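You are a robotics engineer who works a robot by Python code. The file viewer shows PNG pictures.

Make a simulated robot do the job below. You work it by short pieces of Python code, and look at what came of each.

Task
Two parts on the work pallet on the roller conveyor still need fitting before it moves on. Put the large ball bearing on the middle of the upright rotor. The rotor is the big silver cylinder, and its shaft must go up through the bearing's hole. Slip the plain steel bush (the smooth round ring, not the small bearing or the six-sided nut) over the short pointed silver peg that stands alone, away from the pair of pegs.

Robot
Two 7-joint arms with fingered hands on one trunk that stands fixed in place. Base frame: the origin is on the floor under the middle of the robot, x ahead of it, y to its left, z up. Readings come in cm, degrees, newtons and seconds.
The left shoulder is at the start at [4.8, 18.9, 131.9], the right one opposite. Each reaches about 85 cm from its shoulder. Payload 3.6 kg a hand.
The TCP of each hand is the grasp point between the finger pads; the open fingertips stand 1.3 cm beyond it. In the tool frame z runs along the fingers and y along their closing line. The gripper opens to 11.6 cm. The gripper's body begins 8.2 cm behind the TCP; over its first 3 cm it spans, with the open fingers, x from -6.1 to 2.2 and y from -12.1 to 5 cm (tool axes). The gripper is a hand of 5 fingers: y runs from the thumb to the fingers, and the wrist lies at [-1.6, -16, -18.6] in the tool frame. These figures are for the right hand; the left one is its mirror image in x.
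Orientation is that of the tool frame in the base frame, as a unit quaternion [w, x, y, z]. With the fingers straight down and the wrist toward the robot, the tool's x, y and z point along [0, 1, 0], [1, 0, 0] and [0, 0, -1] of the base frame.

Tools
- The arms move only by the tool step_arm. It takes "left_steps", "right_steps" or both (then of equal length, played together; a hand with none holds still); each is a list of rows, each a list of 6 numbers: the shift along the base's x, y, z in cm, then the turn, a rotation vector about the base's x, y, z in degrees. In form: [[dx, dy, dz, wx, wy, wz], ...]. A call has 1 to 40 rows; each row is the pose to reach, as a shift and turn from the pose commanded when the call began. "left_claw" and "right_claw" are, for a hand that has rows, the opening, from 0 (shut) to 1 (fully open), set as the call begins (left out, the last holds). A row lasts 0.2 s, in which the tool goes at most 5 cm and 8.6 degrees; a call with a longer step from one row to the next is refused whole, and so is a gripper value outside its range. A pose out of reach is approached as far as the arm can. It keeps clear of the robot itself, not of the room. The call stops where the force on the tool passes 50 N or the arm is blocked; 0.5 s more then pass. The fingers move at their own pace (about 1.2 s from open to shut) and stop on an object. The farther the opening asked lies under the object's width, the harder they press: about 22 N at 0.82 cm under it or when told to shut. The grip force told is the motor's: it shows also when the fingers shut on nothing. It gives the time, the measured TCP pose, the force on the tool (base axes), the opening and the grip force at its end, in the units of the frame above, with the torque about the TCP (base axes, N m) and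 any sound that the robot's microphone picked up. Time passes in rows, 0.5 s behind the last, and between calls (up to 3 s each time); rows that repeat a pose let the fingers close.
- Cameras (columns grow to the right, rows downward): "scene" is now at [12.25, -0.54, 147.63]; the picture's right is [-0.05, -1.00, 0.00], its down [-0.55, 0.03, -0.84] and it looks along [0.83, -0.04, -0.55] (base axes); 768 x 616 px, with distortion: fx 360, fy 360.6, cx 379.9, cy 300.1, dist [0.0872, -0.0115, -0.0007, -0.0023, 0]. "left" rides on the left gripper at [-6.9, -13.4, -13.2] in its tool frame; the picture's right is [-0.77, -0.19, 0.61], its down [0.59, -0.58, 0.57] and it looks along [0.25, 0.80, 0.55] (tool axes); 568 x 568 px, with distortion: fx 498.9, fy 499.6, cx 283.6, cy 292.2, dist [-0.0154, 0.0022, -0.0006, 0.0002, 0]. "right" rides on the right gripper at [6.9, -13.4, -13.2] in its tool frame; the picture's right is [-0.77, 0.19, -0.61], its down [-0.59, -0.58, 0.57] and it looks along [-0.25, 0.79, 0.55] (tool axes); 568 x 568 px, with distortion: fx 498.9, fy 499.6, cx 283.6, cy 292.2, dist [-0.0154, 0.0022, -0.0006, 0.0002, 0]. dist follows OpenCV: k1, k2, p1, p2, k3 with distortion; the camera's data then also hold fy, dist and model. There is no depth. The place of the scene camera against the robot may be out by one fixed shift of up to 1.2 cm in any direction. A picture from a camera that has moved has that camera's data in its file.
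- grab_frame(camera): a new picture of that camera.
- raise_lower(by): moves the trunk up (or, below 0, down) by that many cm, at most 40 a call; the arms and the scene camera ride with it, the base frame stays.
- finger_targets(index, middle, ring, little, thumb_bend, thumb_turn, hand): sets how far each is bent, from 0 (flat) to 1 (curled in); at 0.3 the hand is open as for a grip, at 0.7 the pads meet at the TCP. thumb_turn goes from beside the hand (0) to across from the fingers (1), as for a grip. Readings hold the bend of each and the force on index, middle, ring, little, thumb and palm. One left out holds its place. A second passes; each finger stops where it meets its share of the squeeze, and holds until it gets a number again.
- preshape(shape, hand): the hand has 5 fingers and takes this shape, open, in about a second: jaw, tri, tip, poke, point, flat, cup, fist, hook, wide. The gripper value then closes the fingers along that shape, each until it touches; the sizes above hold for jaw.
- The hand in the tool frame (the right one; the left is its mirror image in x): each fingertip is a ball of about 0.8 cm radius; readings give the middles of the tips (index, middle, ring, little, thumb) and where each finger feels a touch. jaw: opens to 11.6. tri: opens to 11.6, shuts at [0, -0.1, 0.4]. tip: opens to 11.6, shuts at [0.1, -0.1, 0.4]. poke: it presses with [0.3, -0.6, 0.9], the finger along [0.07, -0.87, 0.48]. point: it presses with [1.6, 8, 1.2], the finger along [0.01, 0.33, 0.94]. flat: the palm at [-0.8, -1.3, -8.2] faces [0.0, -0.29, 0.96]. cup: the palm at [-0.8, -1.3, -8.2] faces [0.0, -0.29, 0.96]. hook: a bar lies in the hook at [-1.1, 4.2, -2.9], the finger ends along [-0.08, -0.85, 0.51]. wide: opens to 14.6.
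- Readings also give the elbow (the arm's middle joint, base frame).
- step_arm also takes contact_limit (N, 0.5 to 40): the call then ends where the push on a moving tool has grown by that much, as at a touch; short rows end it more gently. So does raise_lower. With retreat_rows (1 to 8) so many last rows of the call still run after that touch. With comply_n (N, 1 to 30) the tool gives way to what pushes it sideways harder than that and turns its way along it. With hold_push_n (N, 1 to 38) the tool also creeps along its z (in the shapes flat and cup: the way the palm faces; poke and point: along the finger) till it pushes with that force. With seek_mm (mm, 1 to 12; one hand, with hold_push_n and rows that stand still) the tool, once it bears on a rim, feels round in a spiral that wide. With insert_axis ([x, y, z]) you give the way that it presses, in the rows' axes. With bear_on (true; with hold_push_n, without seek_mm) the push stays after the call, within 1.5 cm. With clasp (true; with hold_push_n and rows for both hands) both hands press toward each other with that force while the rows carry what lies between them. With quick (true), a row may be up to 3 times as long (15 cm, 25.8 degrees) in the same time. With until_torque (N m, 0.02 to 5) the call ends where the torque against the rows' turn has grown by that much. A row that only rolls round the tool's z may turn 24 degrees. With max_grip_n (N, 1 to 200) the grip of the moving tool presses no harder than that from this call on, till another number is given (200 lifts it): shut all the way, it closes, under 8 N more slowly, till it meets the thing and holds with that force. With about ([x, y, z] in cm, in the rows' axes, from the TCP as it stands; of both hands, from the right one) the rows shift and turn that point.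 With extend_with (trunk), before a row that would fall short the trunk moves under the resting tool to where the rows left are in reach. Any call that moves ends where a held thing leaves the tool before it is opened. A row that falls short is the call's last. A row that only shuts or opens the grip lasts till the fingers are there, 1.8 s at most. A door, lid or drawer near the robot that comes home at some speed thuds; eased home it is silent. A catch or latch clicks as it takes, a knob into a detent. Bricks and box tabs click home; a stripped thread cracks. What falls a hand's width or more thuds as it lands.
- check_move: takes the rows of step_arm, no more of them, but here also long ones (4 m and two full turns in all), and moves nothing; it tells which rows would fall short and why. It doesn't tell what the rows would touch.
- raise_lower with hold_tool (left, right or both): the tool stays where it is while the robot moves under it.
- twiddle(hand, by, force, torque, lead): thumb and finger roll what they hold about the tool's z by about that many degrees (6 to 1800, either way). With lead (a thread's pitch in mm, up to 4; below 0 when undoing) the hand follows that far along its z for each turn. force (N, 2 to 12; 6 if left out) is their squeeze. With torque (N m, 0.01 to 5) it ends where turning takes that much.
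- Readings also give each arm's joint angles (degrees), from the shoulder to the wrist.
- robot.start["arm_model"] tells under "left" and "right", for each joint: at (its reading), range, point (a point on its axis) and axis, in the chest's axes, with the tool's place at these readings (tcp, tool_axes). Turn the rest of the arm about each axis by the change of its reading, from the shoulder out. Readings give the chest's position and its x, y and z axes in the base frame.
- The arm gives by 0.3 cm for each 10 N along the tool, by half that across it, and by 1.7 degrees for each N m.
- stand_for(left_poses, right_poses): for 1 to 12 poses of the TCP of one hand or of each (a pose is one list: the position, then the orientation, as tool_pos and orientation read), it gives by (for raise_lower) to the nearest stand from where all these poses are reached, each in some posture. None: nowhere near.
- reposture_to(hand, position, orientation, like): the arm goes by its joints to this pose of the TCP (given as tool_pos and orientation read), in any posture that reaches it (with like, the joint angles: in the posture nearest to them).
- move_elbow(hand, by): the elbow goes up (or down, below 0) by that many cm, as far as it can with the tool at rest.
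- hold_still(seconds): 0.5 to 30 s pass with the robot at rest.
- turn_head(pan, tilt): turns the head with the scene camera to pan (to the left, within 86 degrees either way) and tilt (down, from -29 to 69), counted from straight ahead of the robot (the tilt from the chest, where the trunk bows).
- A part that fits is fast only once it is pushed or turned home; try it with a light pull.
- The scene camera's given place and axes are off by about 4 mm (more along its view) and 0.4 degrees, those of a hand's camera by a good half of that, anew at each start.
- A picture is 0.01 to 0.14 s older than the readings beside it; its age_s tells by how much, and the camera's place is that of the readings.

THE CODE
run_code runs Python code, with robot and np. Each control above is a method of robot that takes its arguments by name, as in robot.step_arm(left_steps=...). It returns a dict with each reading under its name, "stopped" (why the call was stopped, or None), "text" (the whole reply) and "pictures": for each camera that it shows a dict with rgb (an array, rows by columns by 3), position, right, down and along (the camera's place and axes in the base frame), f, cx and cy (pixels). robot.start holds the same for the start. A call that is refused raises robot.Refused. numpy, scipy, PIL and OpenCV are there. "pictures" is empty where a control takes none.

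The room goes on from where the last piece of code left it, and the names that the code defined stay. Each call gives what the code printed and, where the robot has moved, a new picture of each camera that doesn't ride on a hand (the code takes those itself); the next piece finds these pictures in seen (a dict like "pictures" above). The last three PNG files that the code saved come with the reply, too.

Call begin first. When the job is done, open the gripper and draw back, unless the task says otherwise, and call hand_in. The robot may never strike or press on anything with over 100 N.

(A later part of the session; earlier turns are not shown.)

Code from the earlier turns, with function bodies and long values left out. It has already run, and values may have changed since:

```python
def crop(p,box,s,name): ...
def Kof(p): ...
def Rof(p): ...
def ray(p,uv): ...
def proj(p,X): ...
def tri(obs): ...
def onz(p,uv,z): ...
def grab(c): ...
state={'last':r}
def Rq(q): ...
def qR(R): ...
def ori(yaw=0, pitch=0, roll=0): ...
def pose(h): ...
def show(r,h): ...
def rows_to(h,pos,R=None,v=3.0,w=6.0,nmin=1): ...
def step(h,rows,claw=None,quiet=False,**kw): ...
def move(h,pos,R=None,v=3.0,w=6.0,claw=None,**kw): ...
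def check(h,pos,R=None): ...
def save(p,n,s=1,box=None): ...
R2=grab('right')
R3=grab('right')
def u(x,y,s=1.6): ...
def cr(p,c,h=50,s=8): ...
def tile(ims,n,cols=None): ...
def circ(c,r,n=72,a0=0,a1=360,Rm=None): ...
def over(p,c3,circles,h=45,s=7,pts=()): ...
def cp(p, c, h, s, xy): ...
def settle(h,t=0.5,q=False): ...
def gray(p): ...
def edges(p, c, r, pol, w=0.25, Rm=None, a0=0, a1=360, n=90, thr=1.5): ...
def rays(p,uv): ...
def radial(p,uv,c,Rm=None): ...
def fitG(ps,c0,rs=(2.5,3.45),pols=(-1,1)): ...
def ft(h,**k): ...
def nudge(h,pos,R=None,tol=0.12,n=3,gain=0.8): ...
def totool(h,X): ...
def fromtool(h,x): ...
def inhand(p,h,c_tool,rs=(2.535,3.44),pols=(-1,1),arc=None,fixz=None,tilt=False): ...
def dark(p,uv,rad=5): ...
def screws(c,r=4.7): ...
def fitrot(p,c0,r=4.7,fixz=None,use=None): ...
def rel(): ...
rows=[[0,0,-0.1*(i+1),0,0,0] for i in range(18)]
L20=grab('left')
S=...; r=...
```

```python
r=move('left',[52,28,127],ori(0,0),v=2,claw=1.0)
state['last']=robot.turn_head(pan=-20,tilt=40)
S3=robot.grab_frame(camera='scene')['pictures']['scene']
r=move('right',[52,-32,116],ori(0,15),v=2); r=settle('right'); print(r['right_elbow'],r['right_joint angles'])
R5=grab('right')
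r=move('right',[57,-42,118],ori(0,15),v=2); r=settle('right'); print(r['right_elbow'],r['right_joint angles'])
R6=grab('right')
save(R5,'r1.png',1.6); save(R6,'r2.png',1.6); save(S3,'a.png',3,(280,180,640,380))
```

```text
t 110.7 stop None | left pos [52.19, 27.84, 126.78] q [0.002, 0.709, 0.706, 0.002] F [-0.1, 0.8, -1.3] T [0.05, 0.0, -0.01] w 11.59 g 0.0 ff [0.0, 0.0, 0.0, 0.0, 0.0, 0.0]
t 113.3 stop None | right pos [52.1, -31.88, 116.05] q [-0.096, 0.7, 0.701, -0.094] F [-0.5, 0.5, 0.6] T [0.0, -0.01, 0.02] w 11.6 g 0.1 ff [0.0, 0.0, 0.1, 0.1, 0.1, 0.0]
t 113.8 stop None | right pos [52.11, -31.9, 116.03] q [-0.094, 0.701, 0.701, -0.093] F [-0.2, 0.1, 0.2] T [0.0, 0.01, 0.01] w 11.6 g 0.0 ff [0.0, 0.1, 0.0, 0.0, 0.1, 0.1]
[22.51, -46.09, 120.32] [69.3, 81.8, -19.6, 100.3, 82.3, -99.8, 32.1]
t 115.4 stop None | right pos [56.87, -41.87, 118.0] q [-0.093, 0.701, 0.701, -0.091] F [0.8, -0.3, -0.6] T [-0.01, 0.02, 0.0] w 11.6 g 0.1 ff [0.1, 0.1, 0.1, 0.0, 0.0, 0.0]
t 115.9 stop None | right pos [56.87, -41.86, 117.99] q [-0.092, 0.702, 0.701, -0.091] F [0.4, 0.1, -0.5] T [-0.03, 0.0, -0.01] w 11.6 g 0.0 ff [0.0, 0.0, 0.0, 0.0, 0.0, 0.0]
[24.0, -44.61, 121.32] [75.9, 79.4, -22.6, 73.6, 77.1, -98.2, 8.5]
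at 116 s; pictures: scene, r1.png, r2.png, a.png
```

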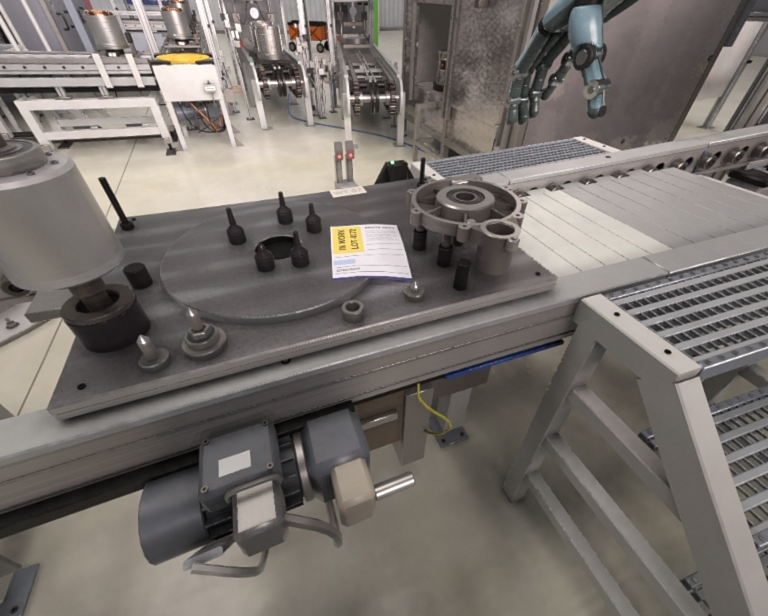

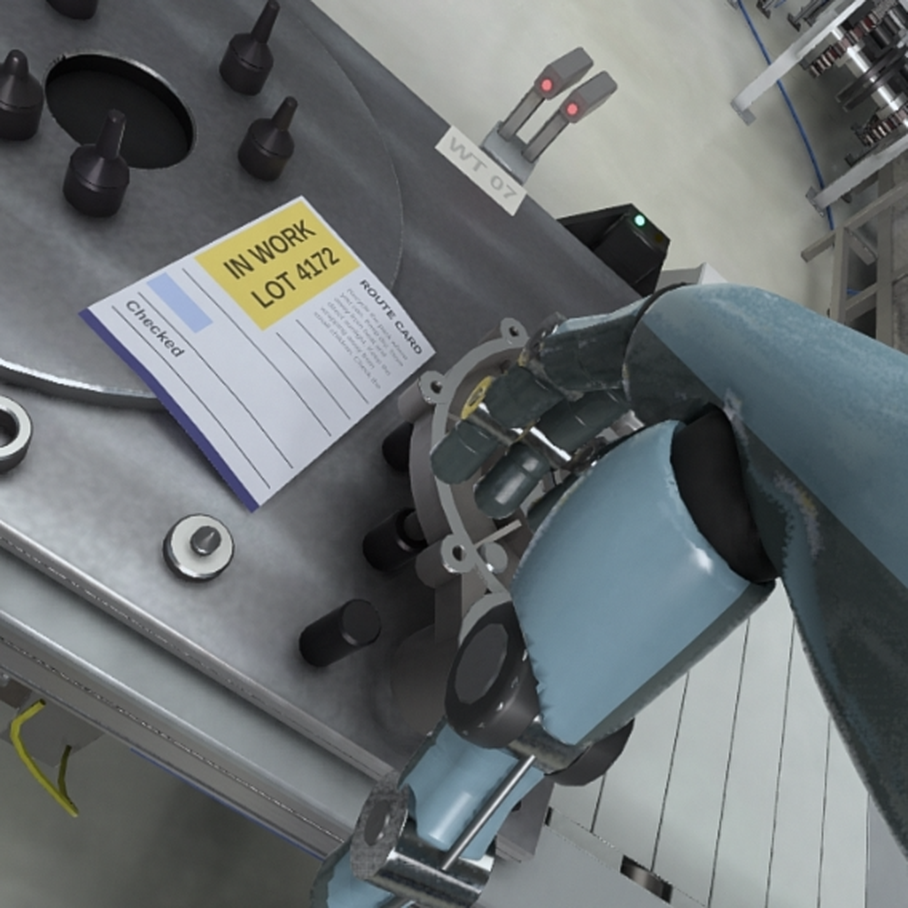

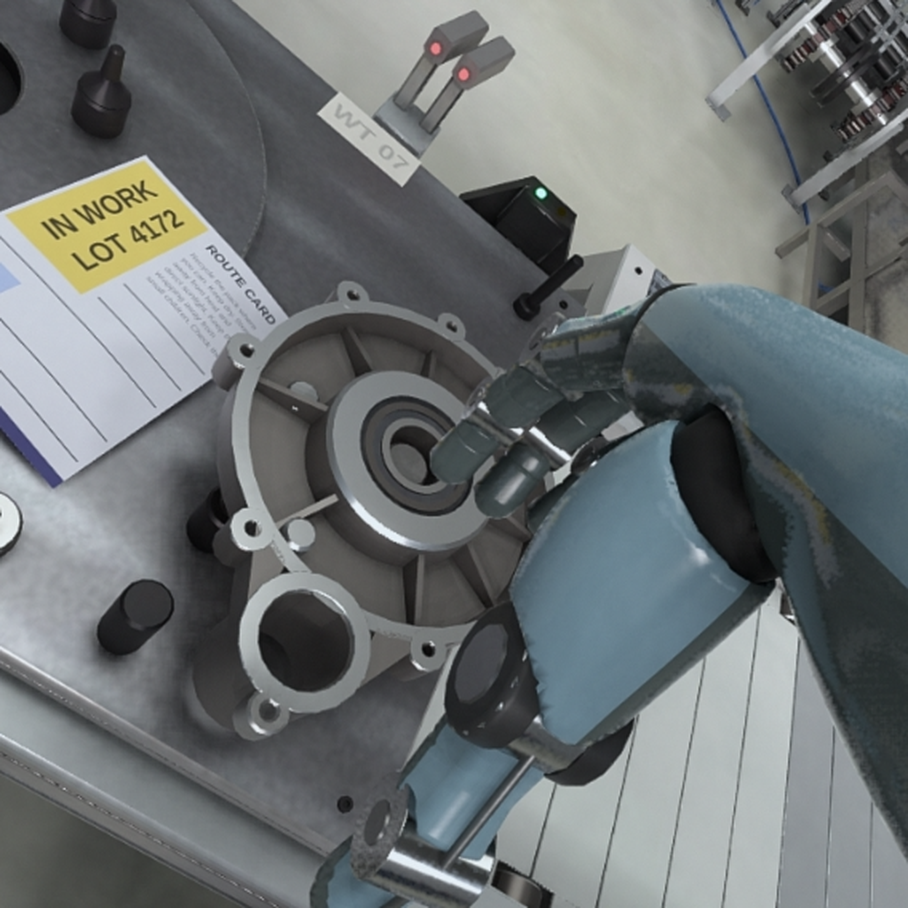

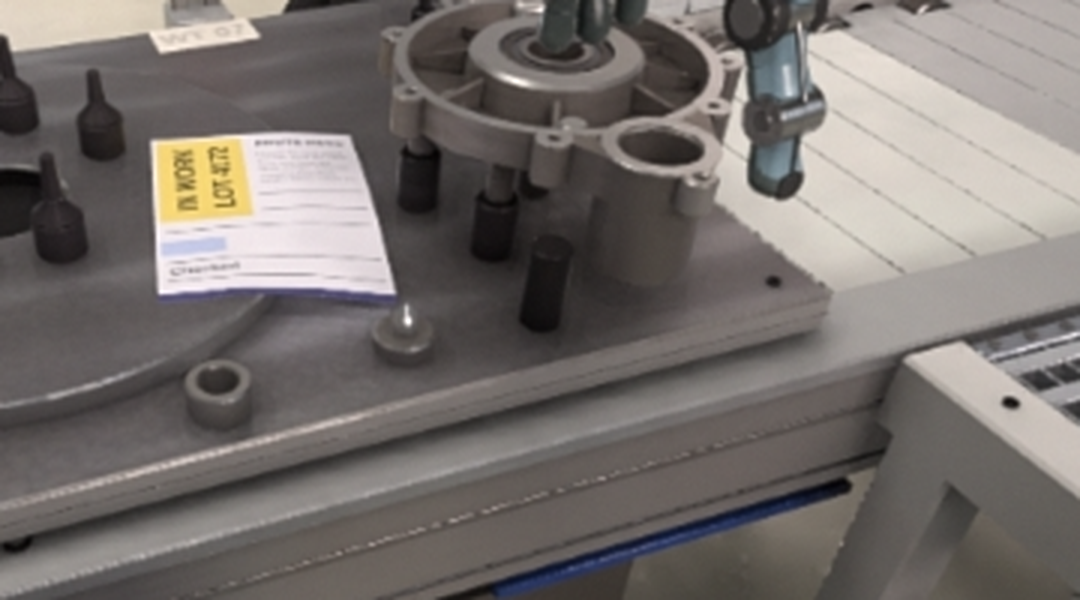

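```python
for n,a,b in [('lug1',(436,387),(246,350)),('lug2',(457,552),(251,528)),('lug0',(513,329),(353,294)),('post',(361,622),(149,604))]:
    print(n,tri([(R5,u(*a)),(R6,u(*b))]))
print('rim',[onz(R6,u(*a),98.5).round(1).tolist() for a in [(232,400),(232,460),(240,630),(270,715)]])
print('disc',[onz(R3,u(*a),88.2).round(1).tolist() for a in [(100,350),(200,428),(300,483),(400,515),(480,522)]])
r=move('right',[56,-20,104],ori(0,0),v=2.5)
r=robot.preshape(shape='tri',hand='right'); state['last']=r
r=step('right',[[0]*6]*6,claw=0.5); r=settle('right',1.0); print(r['right_fingertips'],r['right_bend'],r['right_elbow'],r['right_joint angles'])
R7=grab('right'); save(R7,'r.png',1.6)
```

```text
lug1 (array([ 76.22, -33.14,  97.08]), [0.03, 0.03])
lug2 (array([ 67.35, -38.91,  96.8 ]), [0.01, 0.01])
lug0 (array([ 85.61, -36.07,  96.68]), [0.0, 0.0])
post (array([ 62.96, -37.18,  91.84]), [0.02, 0.02])
rim [[71.9, -34.2, 98.5], [69.0, -36.1, 98.5], [61.8, -40.9, 98.5], [59.2, -44.1, 98.5]]
disc [[64.7, -2.5, 88.2], [64.5, -7.2, 88.2], [65.2, -11.7, 88.2], [66.9, -16.1, 88.2], [69.3, -19.7, 88.2]]
t 118.6 stop None | right pos [56.19, -20.04, 104.13] q [0.001, 0.706, 0.708, 0.003] F [-0.4, -1.0, 0.7] T [-0.01, 0.02, -0.03] w 11.6 g 0.0 ff [0.0, 0.1, 0.0, 0.0, 0.0, 0.1]
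t 122.2 stop None | right pos [56.21, -20.01, 104.13] q [0.0, 0.706, 0.708, 0.002] F [0.8, -0.2, -0.6] T [0.0, -0.03, -0.01] w 5.82 g 0.1 ff [0.1, 0.0, 0.0, 0.1, 0.0, 0.0]
t 123.2 stop None | right pos [56.21, -20.01, 104.13] q [0.0, 0.706, 0.708, 0.002] F [0.1, -0.5, 0.3] T [-0.01, 0.01, 0.0] w 5.82 g 0.1 ff [0.1, 0.0, 0.0, 0.0, 0.0, 0.0]
[[1.01, 3.49, 0.52], [-1.03, 3.63, 0.4], [-2.58, -2.72, -5.12], [-3.71, -2.93, -6.01], [0.0, -3.72, 0.47]] [0.5, 0.5, 0.95, 0.96, 0.5, 1.0] [25.23, -44.24, 112.13] [55.7, 68.7, -27.7, 123.3, 51.1, -85.3, 56.2]
at 123 s; pictures: scene, r.png
```

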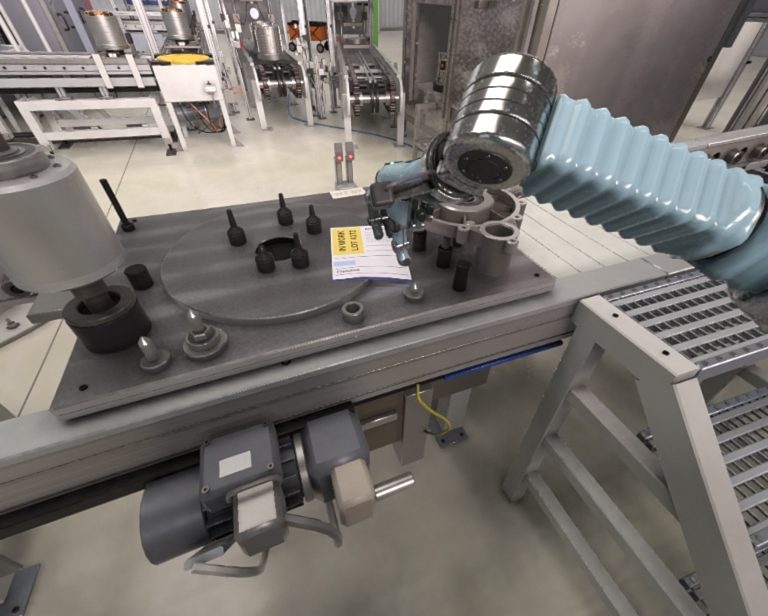

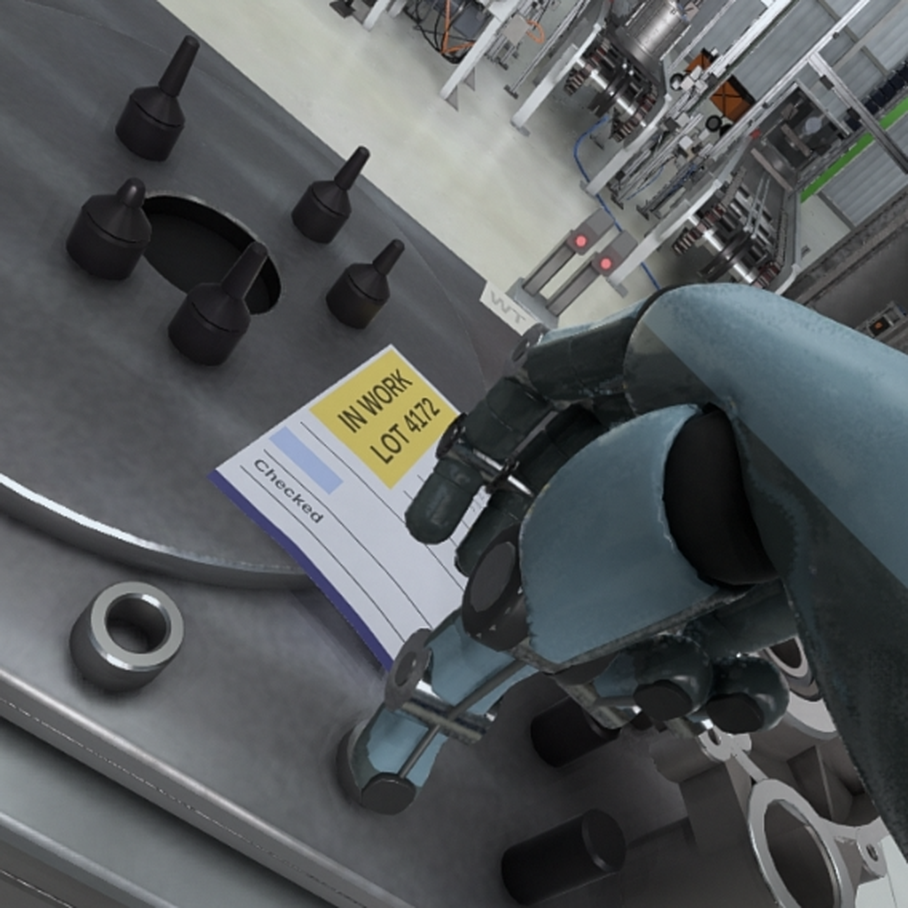

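```python
check('right',[62,-15,88.2],ori(-45))
r=move('right',[59,-16,97],ori(-45),v=1.5,w=4); r=settle('right'); print(r['right_elbow'],r['right_joint angles'])
R8=grab('right'); save(R8,'r.png',1.6)
B=np.array([62.0,-15.05,88.55])
cs=[circ(B,1.88),circ(B,1.33),circ(B-[0,0,2.15],2.0)]
tile([over(p,B-[0,0,1],cs,55,5) for p in (R2,R3,R7,R8)],'a.png',2)
```

```text
every row is in reach
right fingertips at the last pose, as now bent (base frame): [[65.0, -17.0, 87.6], [63.7, -18.5, 87.7], [58.1, -15.0, 93.2], [57.1, -15.7, 94.1], [59.1, -12.5, 87.6]]
t 126.2 stop None | right pos [58.82, -16.16, 96.87] q [0.002, 0.925, 0.381, -0.003] F [0.0, -0.1, -0.5] T [0.02, 0.01, 0.04] w 5.82 g 0.0 ff [0.0, 0.0, 0.0, 0.0, 0.0, 0.0]
t 126.7 stop None | right pos [58.82, -16.13, 96.89] q [0.0, 0.924, 0.383, -0.002] F [0.1, -0.1, 0.8] T [-0.05, -0.01, -0.02] w 5.82 g 0.0 ff [0.0, 0.0, 0.1, 0.0, 0.0, 0.0]
[35.36, -32.55, 112.95] [78.2, 46.5, -61.4, 105.9, 38.0, -115.4, 105.1]
at 127 s; pictures: scene, r.png, a.png
```

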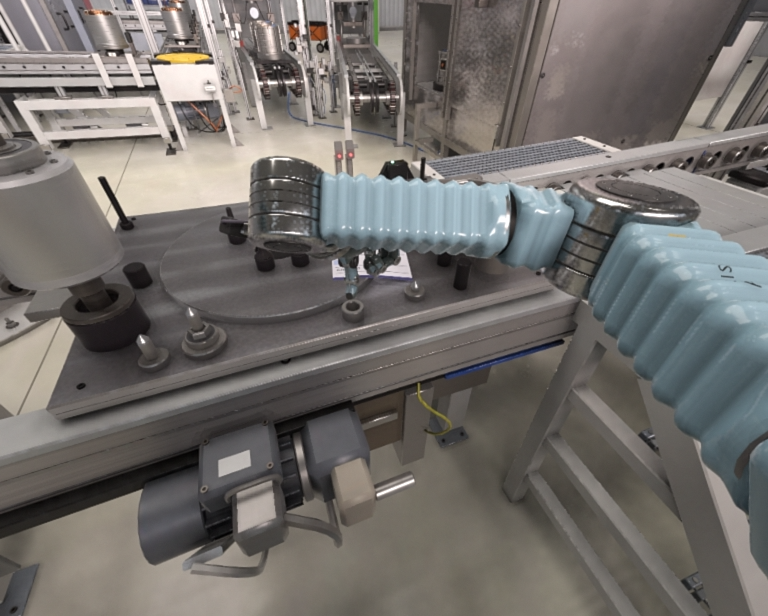

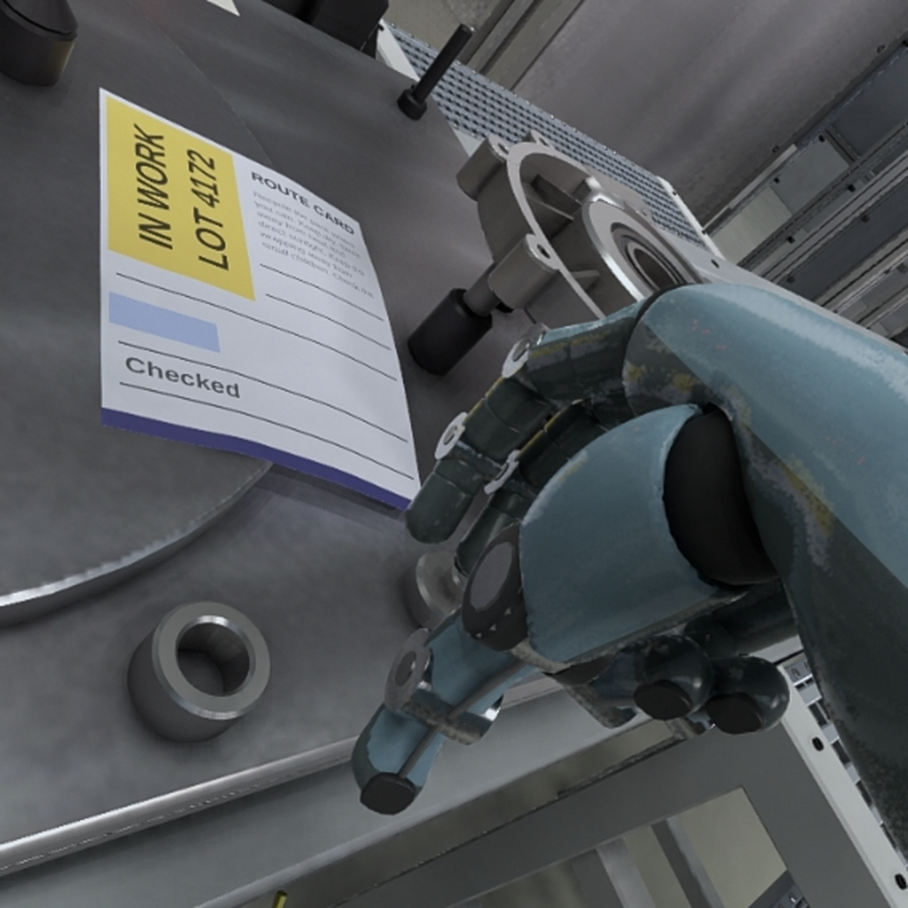

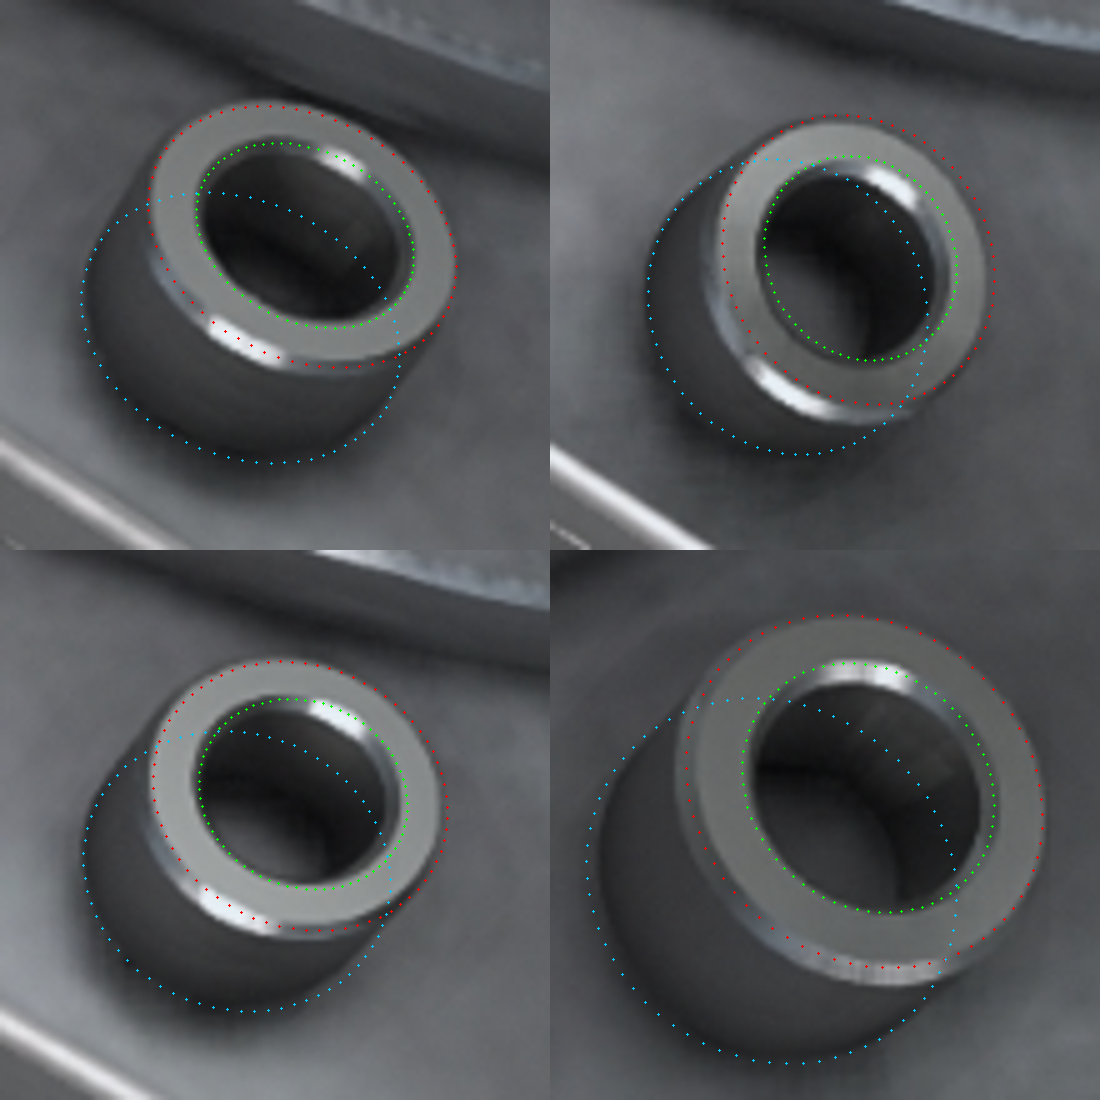

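```python
r=move('right',[62.0,-15.05,92],ori(-42),v=1.0); r=settle('right'); print(r['right_joint angles'])
nudge('right',[62.0,-15.05,92],ori(-42),tol=0.15,n=2)
R9=grab('right')
r=step('right',[[0,0,-0.3*(i+1),0,0,0] for i in range(12)],contact_limit=3); r=settle('right'); print(r.get('right_touch'),r['right_mean force'])
R10=grab('right'); save(R10,'r.png',1.6)
tile([over(p,B-[0,0,1],cs,80,5) for p in (R9,R10)],'a.png',2)
```

```text
t 128.4 stop None | right pos [62.04, -15.16, 92.11] q [0.002, 0.915, 0.404, -0.002] F [0.3, 0.5, 0.5] T [0.02, 0.02, -0.03] w 5.82 g 0.1 ff [0.0, 0.0, 0.0, 0.0, 0.1, 0.0]
t 128.9 stop None | right pos [62.02, -15.16, 92.13] q [0.003, 0.915, 0.404, -0.001] F [-0.5, 0.0, 1.4] T [-0.02, 0.03, -0.02] w 5.82 g 0.0 ff [0.1, 0.1, 0.0, 0.0, 0.0, 0.0]
[78.4, 43.9, -69.0, 97.8, 35.7, -104.7, 105.7]
t 128.9 stop None | right pos [62.02, -15.16, 92.13] q [0.003, 0.915, 0.404, -0.001] F [-0.5, 0.0, 1.4] T [-0.02, 0.03, -0.02] w 5.82 g 0.0 ff [0.1, 0.1, 0.0, 0.0, 0.0, 0.0]
t 131.7 stop None | right pos [62.09, -15.0, 88.29] q [0.003, 0.915, 0.404, -0.001] F [-1.3, -0.1, -0.1] T [-0.04, 0.01, 0.0] w 5.82 g 0.1 ff [0.0, 0.0, 0.0, 0.0, 0.0, 0.0]
t 132.2 stop None | right pos [62.08, -14.98, 88.3] q [0.003, 0.915, 0.404, -0.001] F [0.8, -0.3, -0.4] T [0.03, -0.01, 0.0] w 5.82 g 0.0 ff [0.1, 0.0, 0.0, 0.0, 0.0, 0.1]
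None [0.24, -0.21, -0.24]
at 132 s; pictures: scene, r.png, a.png
```

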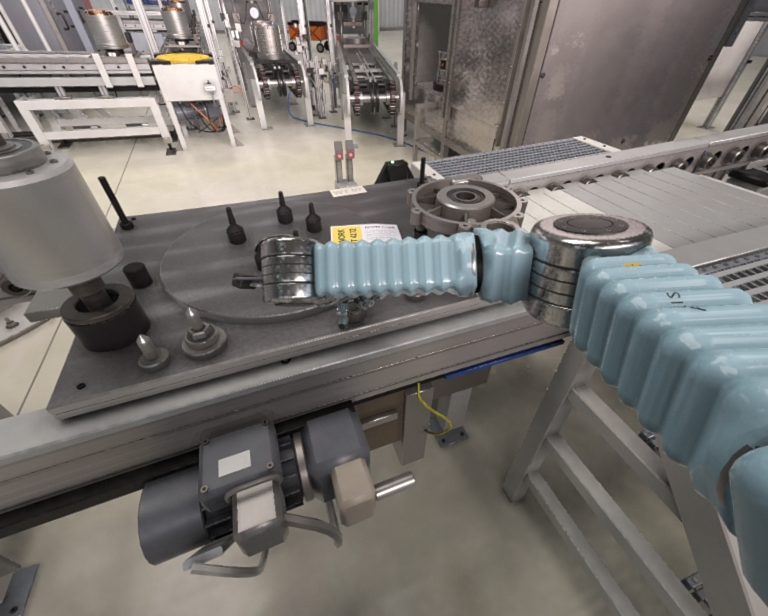

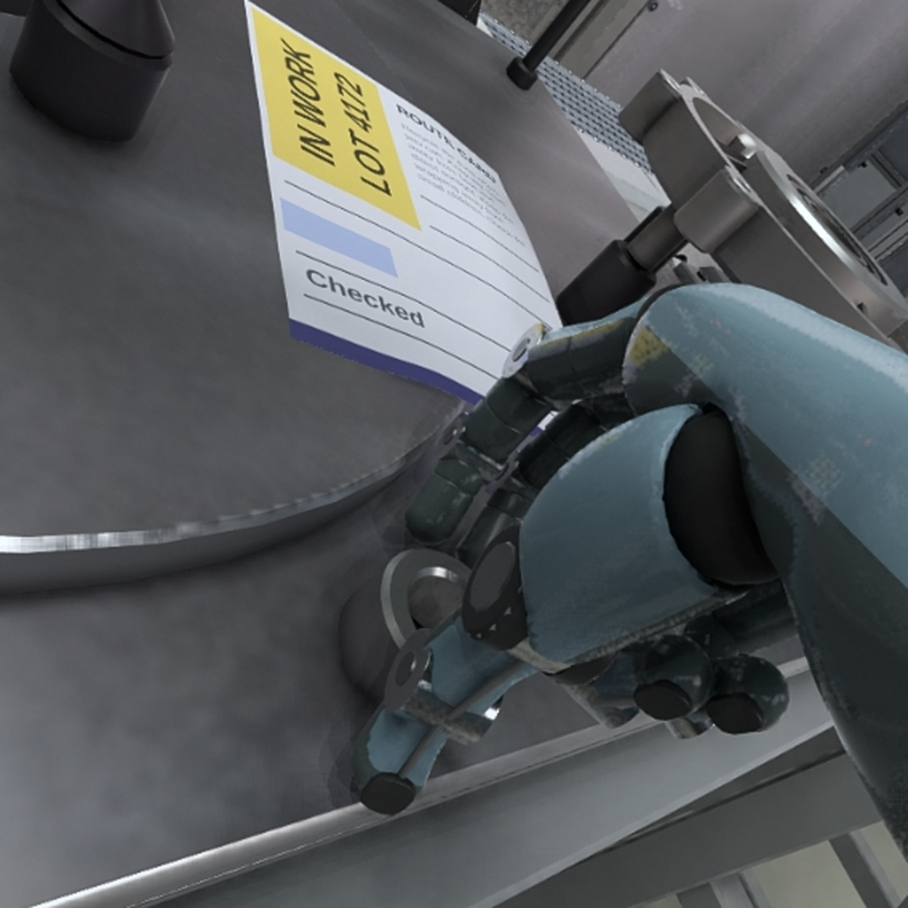

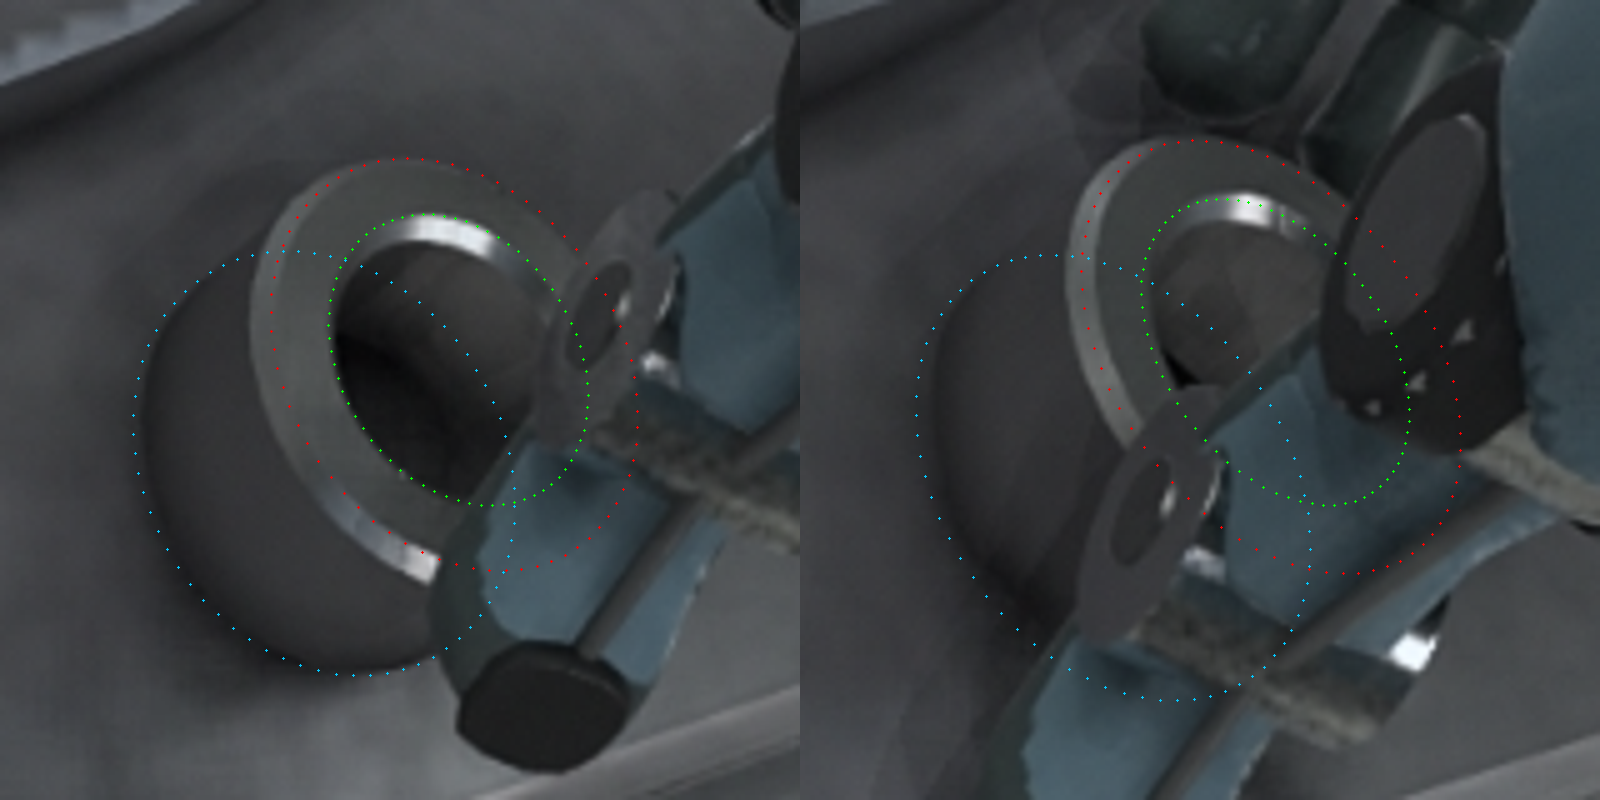

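```python
r=step('right',[[0]*6]*6,claw=0.2,max_grip_n=14); r=settle('right',0.7); print(r['right_fingertips'],r.get('right_touch'))
R11=grab('right')
if r['right_grasp_force']>6 and 3.3<r['right_gripper_width']<4.4:
    r=step('right',[[0,0,z,0,0,0] for z in (0.3,0.7,1.2,2,3,4,5,6)]); r=settle('right',1.0); print(r['right_fingertips'],r.get('right_touch'),r['right_mean force'])
R12=grab('right'); save(R12,'r.png',1.6)
tile([cr(p,(270,400),80,5) for p in (R11,R12)],'a.png',2)
```

```text
t 134.1 stop None | right pos [62.08, -14.99, 88.33] q [0.003, 0.915, 0.404, -0.001] F [0.3, 0.5, 0.2] T [0.01, -0.03, 0.0] w 3.65 g 14.3 ff [6.2, 6.6, 0.0, 0.0, 12.6, 0.0]
t 134.8 stop None | right pos [62.08, -14.99, 88.33] q [0.003, 0.915, 0.404, -0.001] F [-0.2, -0.1, 1.1] T [0.02, 0.01, -0.07] w 3.65 g 14.2 ff [6.5, 6.7, 0.1, 0.0, 12.5, 0.0]
[[0.93, 2.44, 0.4], [-0.9, 2.53, 0.4], [-2.64, -2.43, -6.58], [-3.77, -2.61, -7.22], [-0.03, -2.63, 0.33]] [[0.69, 1.98, 0.46], [-0.78, 2.01, 0.38], None, None, [0.16, -1.8, -0.59]]
t 137.0 stop None | right pos [62.01, -15.2, 94.28] q [0.003, 0.915, 0.404, -0.001] F [0.3, 0.4, -2.2] T [0.0, 0.0, -0.02] w 3.65 g 14.1 ff [6.4, 6.4, 0.0, 0.0, 12.3, 0.0]
t 138.0 stop None | right pos [62.01, -15.18, 94.26] q [0.003, 0.915, 0.404, -0.001] F [-0.3, -0.7, -1.5] T [-0.01, -0.03, 0.0] w 3.65 g 14.1 ff [6.4, 6.4, 0.0, 0.0, 12.4, 0.0]
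[[0.93, 2.44, 0.4], [-0.9, 2.53, 0.4], [-2.64, -2.43, -6.58], [-3.77, -2.61, -7.22], [-0.03, -2.63, 0.33]] [[0.68, 2.03, 0.43], [-0.86, 2.0, 0.35], None, None, [0.12, -1.83, -0.41]] [0.15, 0.09, -1.45]
at 138 s; pictures: scene, r.png, a.png
```

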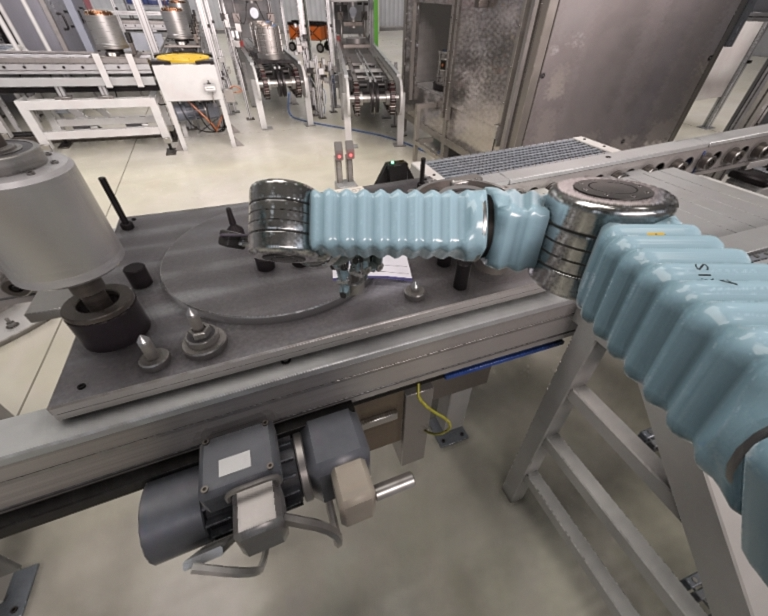

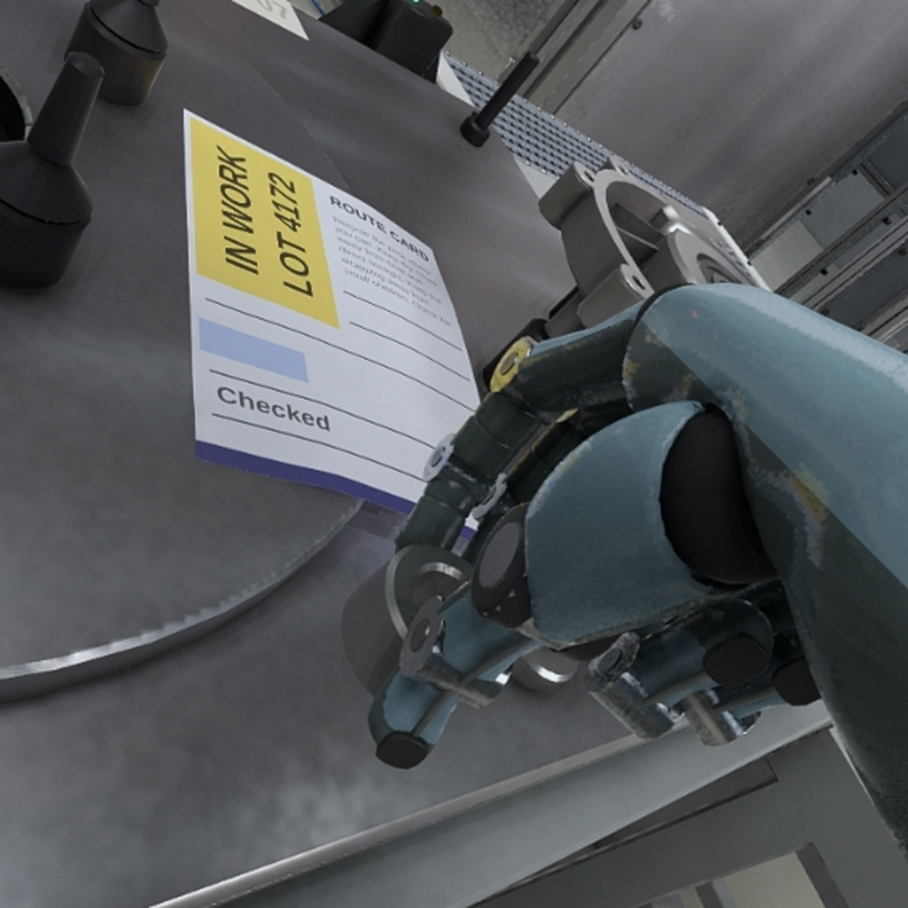

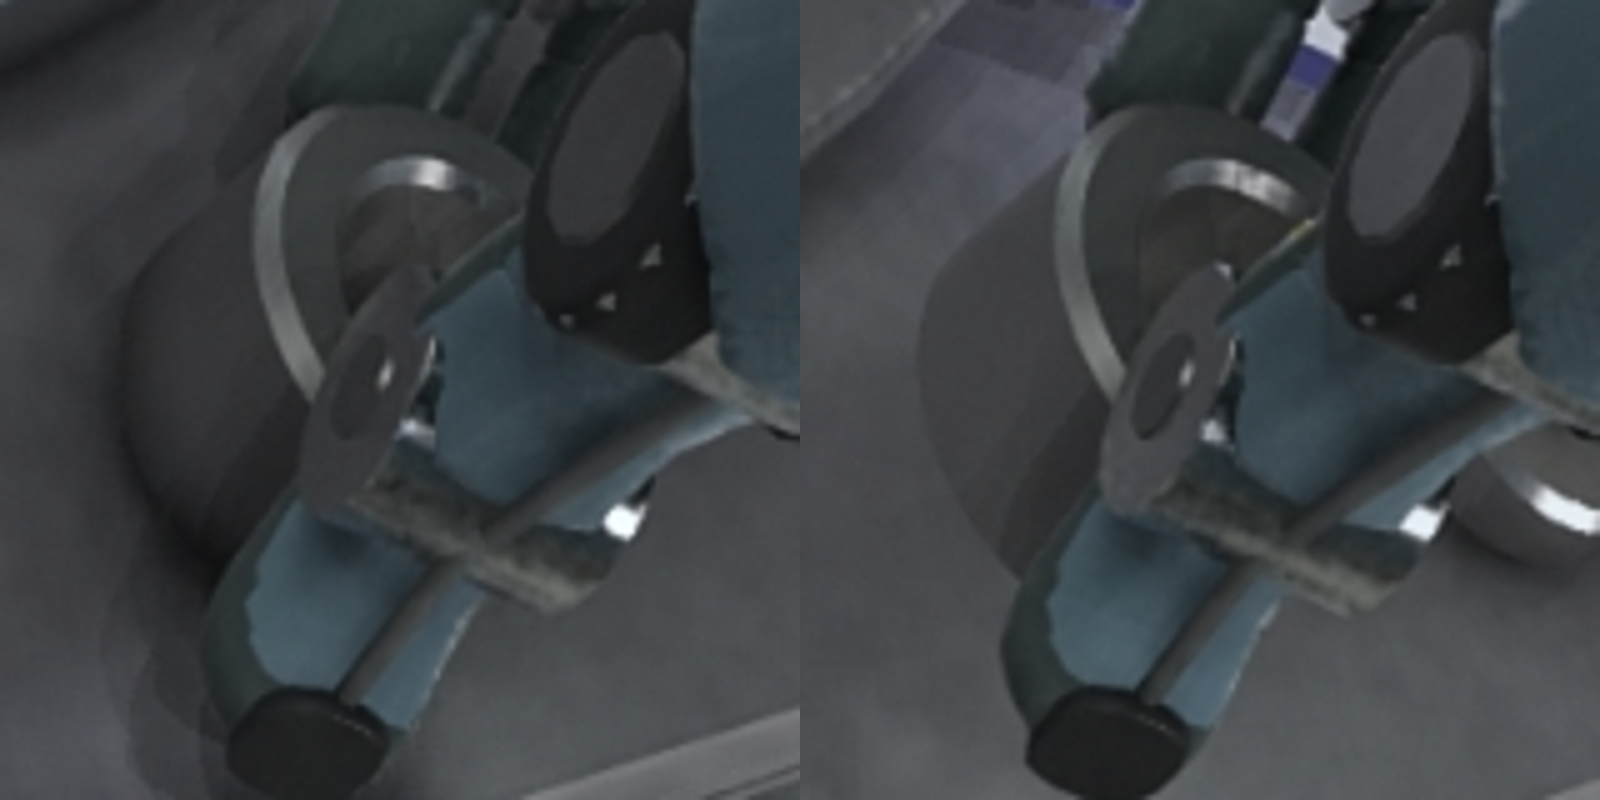

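```python
r=move('right',[60,-27.5,95],ori(-5),v=1.2,w=4); r=settle('right'); print(r['right_elbow'],r['right_joint angles'])
R13=grab('right'); save(R13,'r.png',1.6)
P=np.array([63.6,-27.75,87.6])
def pegm(P): return [circ(P,1.82),circ(P,0.8),circ(P-[0,0,1.1],1.95),circ(P+[0,0,1],0.8)]
c=fromtool('right',[0,0.15,-0.3])
tile([over(R13,P,pegm(P),60,6,[P+[0,0,2.2]]),over(R13,c,[circ(c,1.88),circ(c,1.33),circ(c-[0,0,2.05],2)],60,6)],'a.png')
```

```text
t 140.7 stop None | right pos [59.99, -27.48, 95.14] q [-0.004, 0.737, 0.675, -0.001] F [-0.4, -0.1, -1.3] T [-0.02, 0.0, 0.0] w 3.57 g 13.8 ff [6.9, 6.9, 0.1, 0.1, 13.2, 0.0]
t 141.2 stop None | right pos [60.04, -27.46, 95.15] q [-0.004, 0.737, 0.675, -0.001] F [-0.3, -0.3, -0.2] T [0.01, -0.01, 0.02] w 3.57 g 13.9 ff [6.9, 6.9, 0.0, 0.0, 13.1, 0.0]
[22.47, -46.53, 118.09] [66.2, 82.6, -62.4, 114.0, 46.5, -56.9, 68.5]
at 141 s; pictures: scene, r.png, a.png
```

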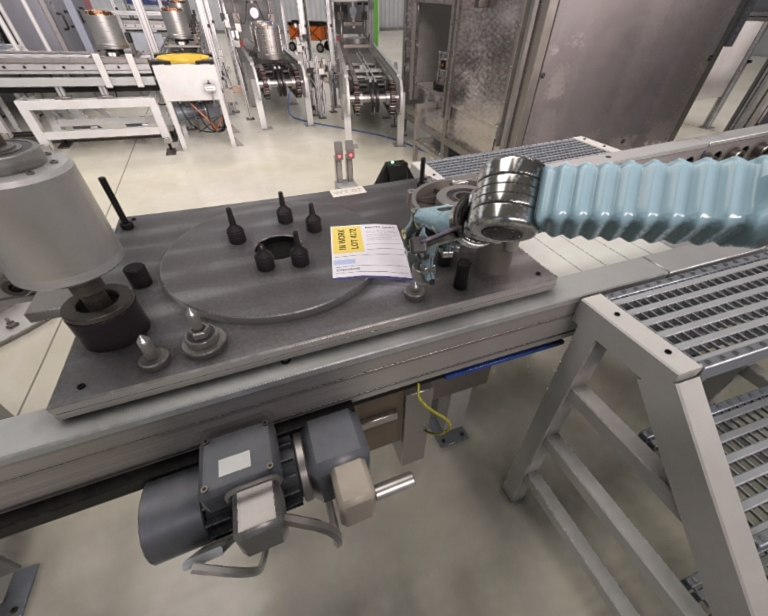

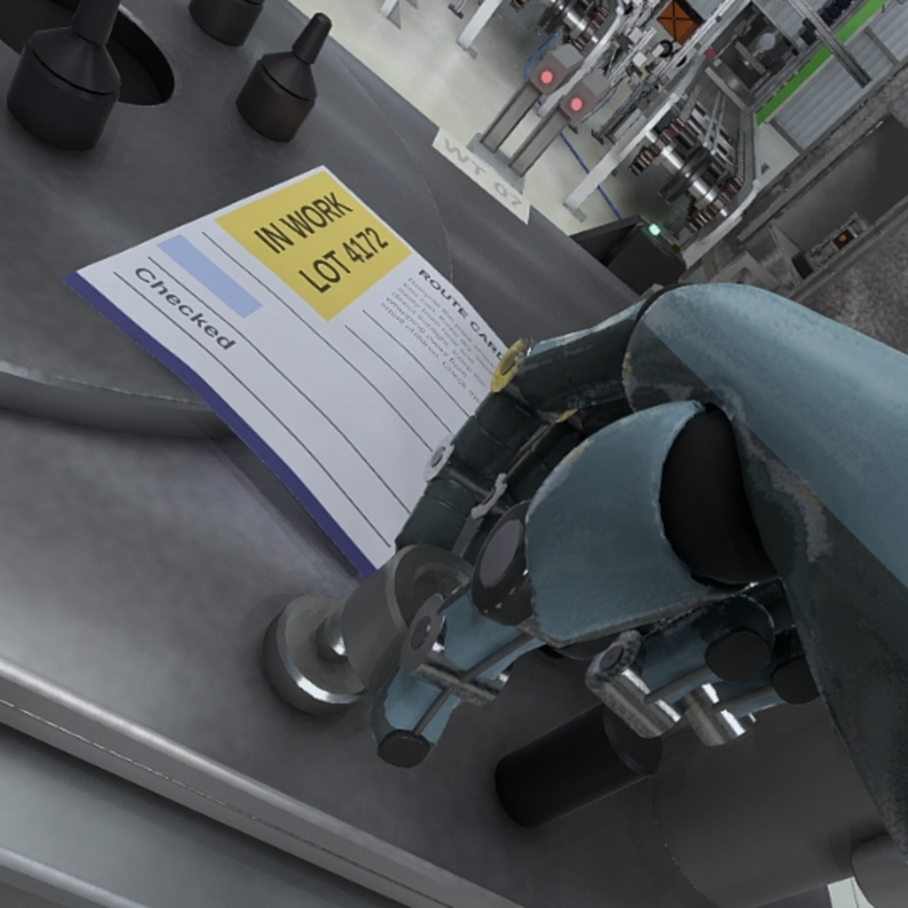

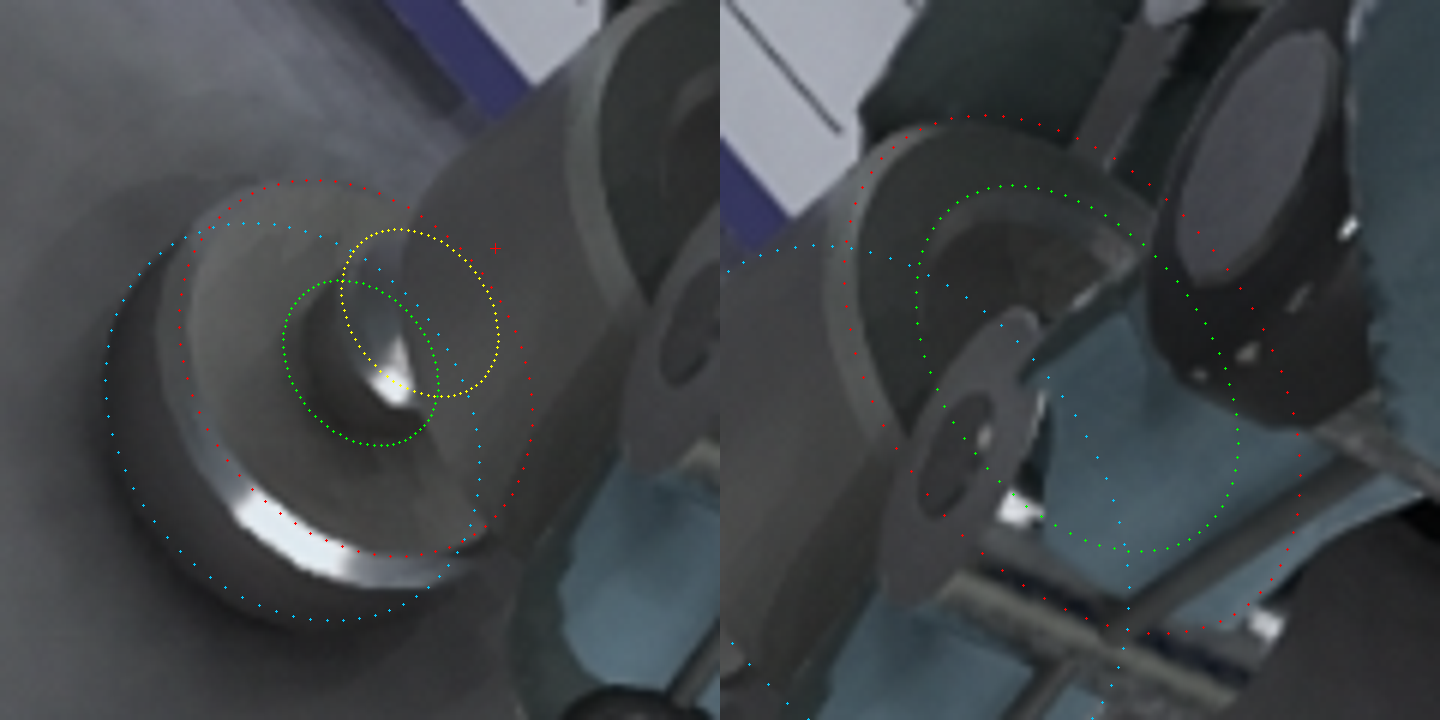

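```python
tg=[63.53,-27.72,92.6]
r=move('right',tg,ori(-5),v=0.7,contact_limit=4); r=settle('right')
nudge('right',tg,ori(-5),tol=0.13,n=2)
R14=grab('right')
c=fromtool('right',[-0.05,0.08,-0.3]); print(c)
a=over(R14,P+[0,0,2],pegm(P)+[circ(c-[0,0,2.0],2)],80,5,[P+[0,0,2.2]])
r=step('right',[[0,0,-0.2*(i+1),0,0,0] for i in range(13)],contact_limit=3); r=settle('right',0.8); print(r.get('right_touch'),r['right_mean force'])
R15=grab('right')
c=fromtool('right',[-0.05,0.08,-0.3]); print(c)
tile([a,over(R15,P+[0,0,1],pegm(P)+[circ(c-[0,0,2.0],2)],80,5,[P+[0,0,2.2]])],'a.png')
```

```text
t 143.6 stop None | right pos [63.43, -27.61, 92.6] q [-0.001, 0.736, 0.677, 0.001] F [-0.7, -1.0, -1.6] T [0.02, 0.03, 0.01] w 3.78 g 14.1 ff [6.3, 7.8, 0.0, 0.0, 13.4, 0.1]
t 144.1 stop None | right pos [63.44, -27.6, 92.61] q [-0.001, 0.736, 0.677, 0.001] F [-0.3, -0.1, -1.7] T [0.0, 0.03, 0.02] w 3.78 g 13.8 ff [6.4, 7.7, 0.0, 0.0, 13.5, 0.0]
t 144.1 stop None | right pos [63.44, -27.6, 92.61] q [-0.001, 0.736, 0.677, 0.001] F [-0.3, -0.1, -1.7] T [0.0, 0.03, 0.02] w 3.78 g 13.8 ff [6.4, 7.7, 0.0, 0.0, 13.5, 0.0]
[ 63.52 -27.66  92.91]
t 147.2 stop None | right pos [63.5, -27.81, 90.07] q [-0.001, 0.736, 0.677, 0.001] F [0.2, 0.2, -0.7] T [0.0, 0.01, 0.03] w 3.78 g 14.4 ff [6.4, 7.7, 0.0, 0.1, 13.5, 0.1]
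t 148.0 stop None | right pos [63.51, -27.81, 90.1] q [-0.001, 0.736, 0.677, 0.001] F [0.4, 0.3, -1.6] T [-0.01, 0.02, 0.0] w 3.78 g 14.6 ff [6.4, 7.7, 0.0, 0.1, 13.5, 0.1]
[[0.7, 2.02, 0.48], [-0.82, 1.97, 0.39], None, None, [0.11, -1.81, -0.35]] [0.03, 0.08, -1.4]
[ 63.59 -27.87  90.4 ]
at 148 s; pictures: scene, a.png
```

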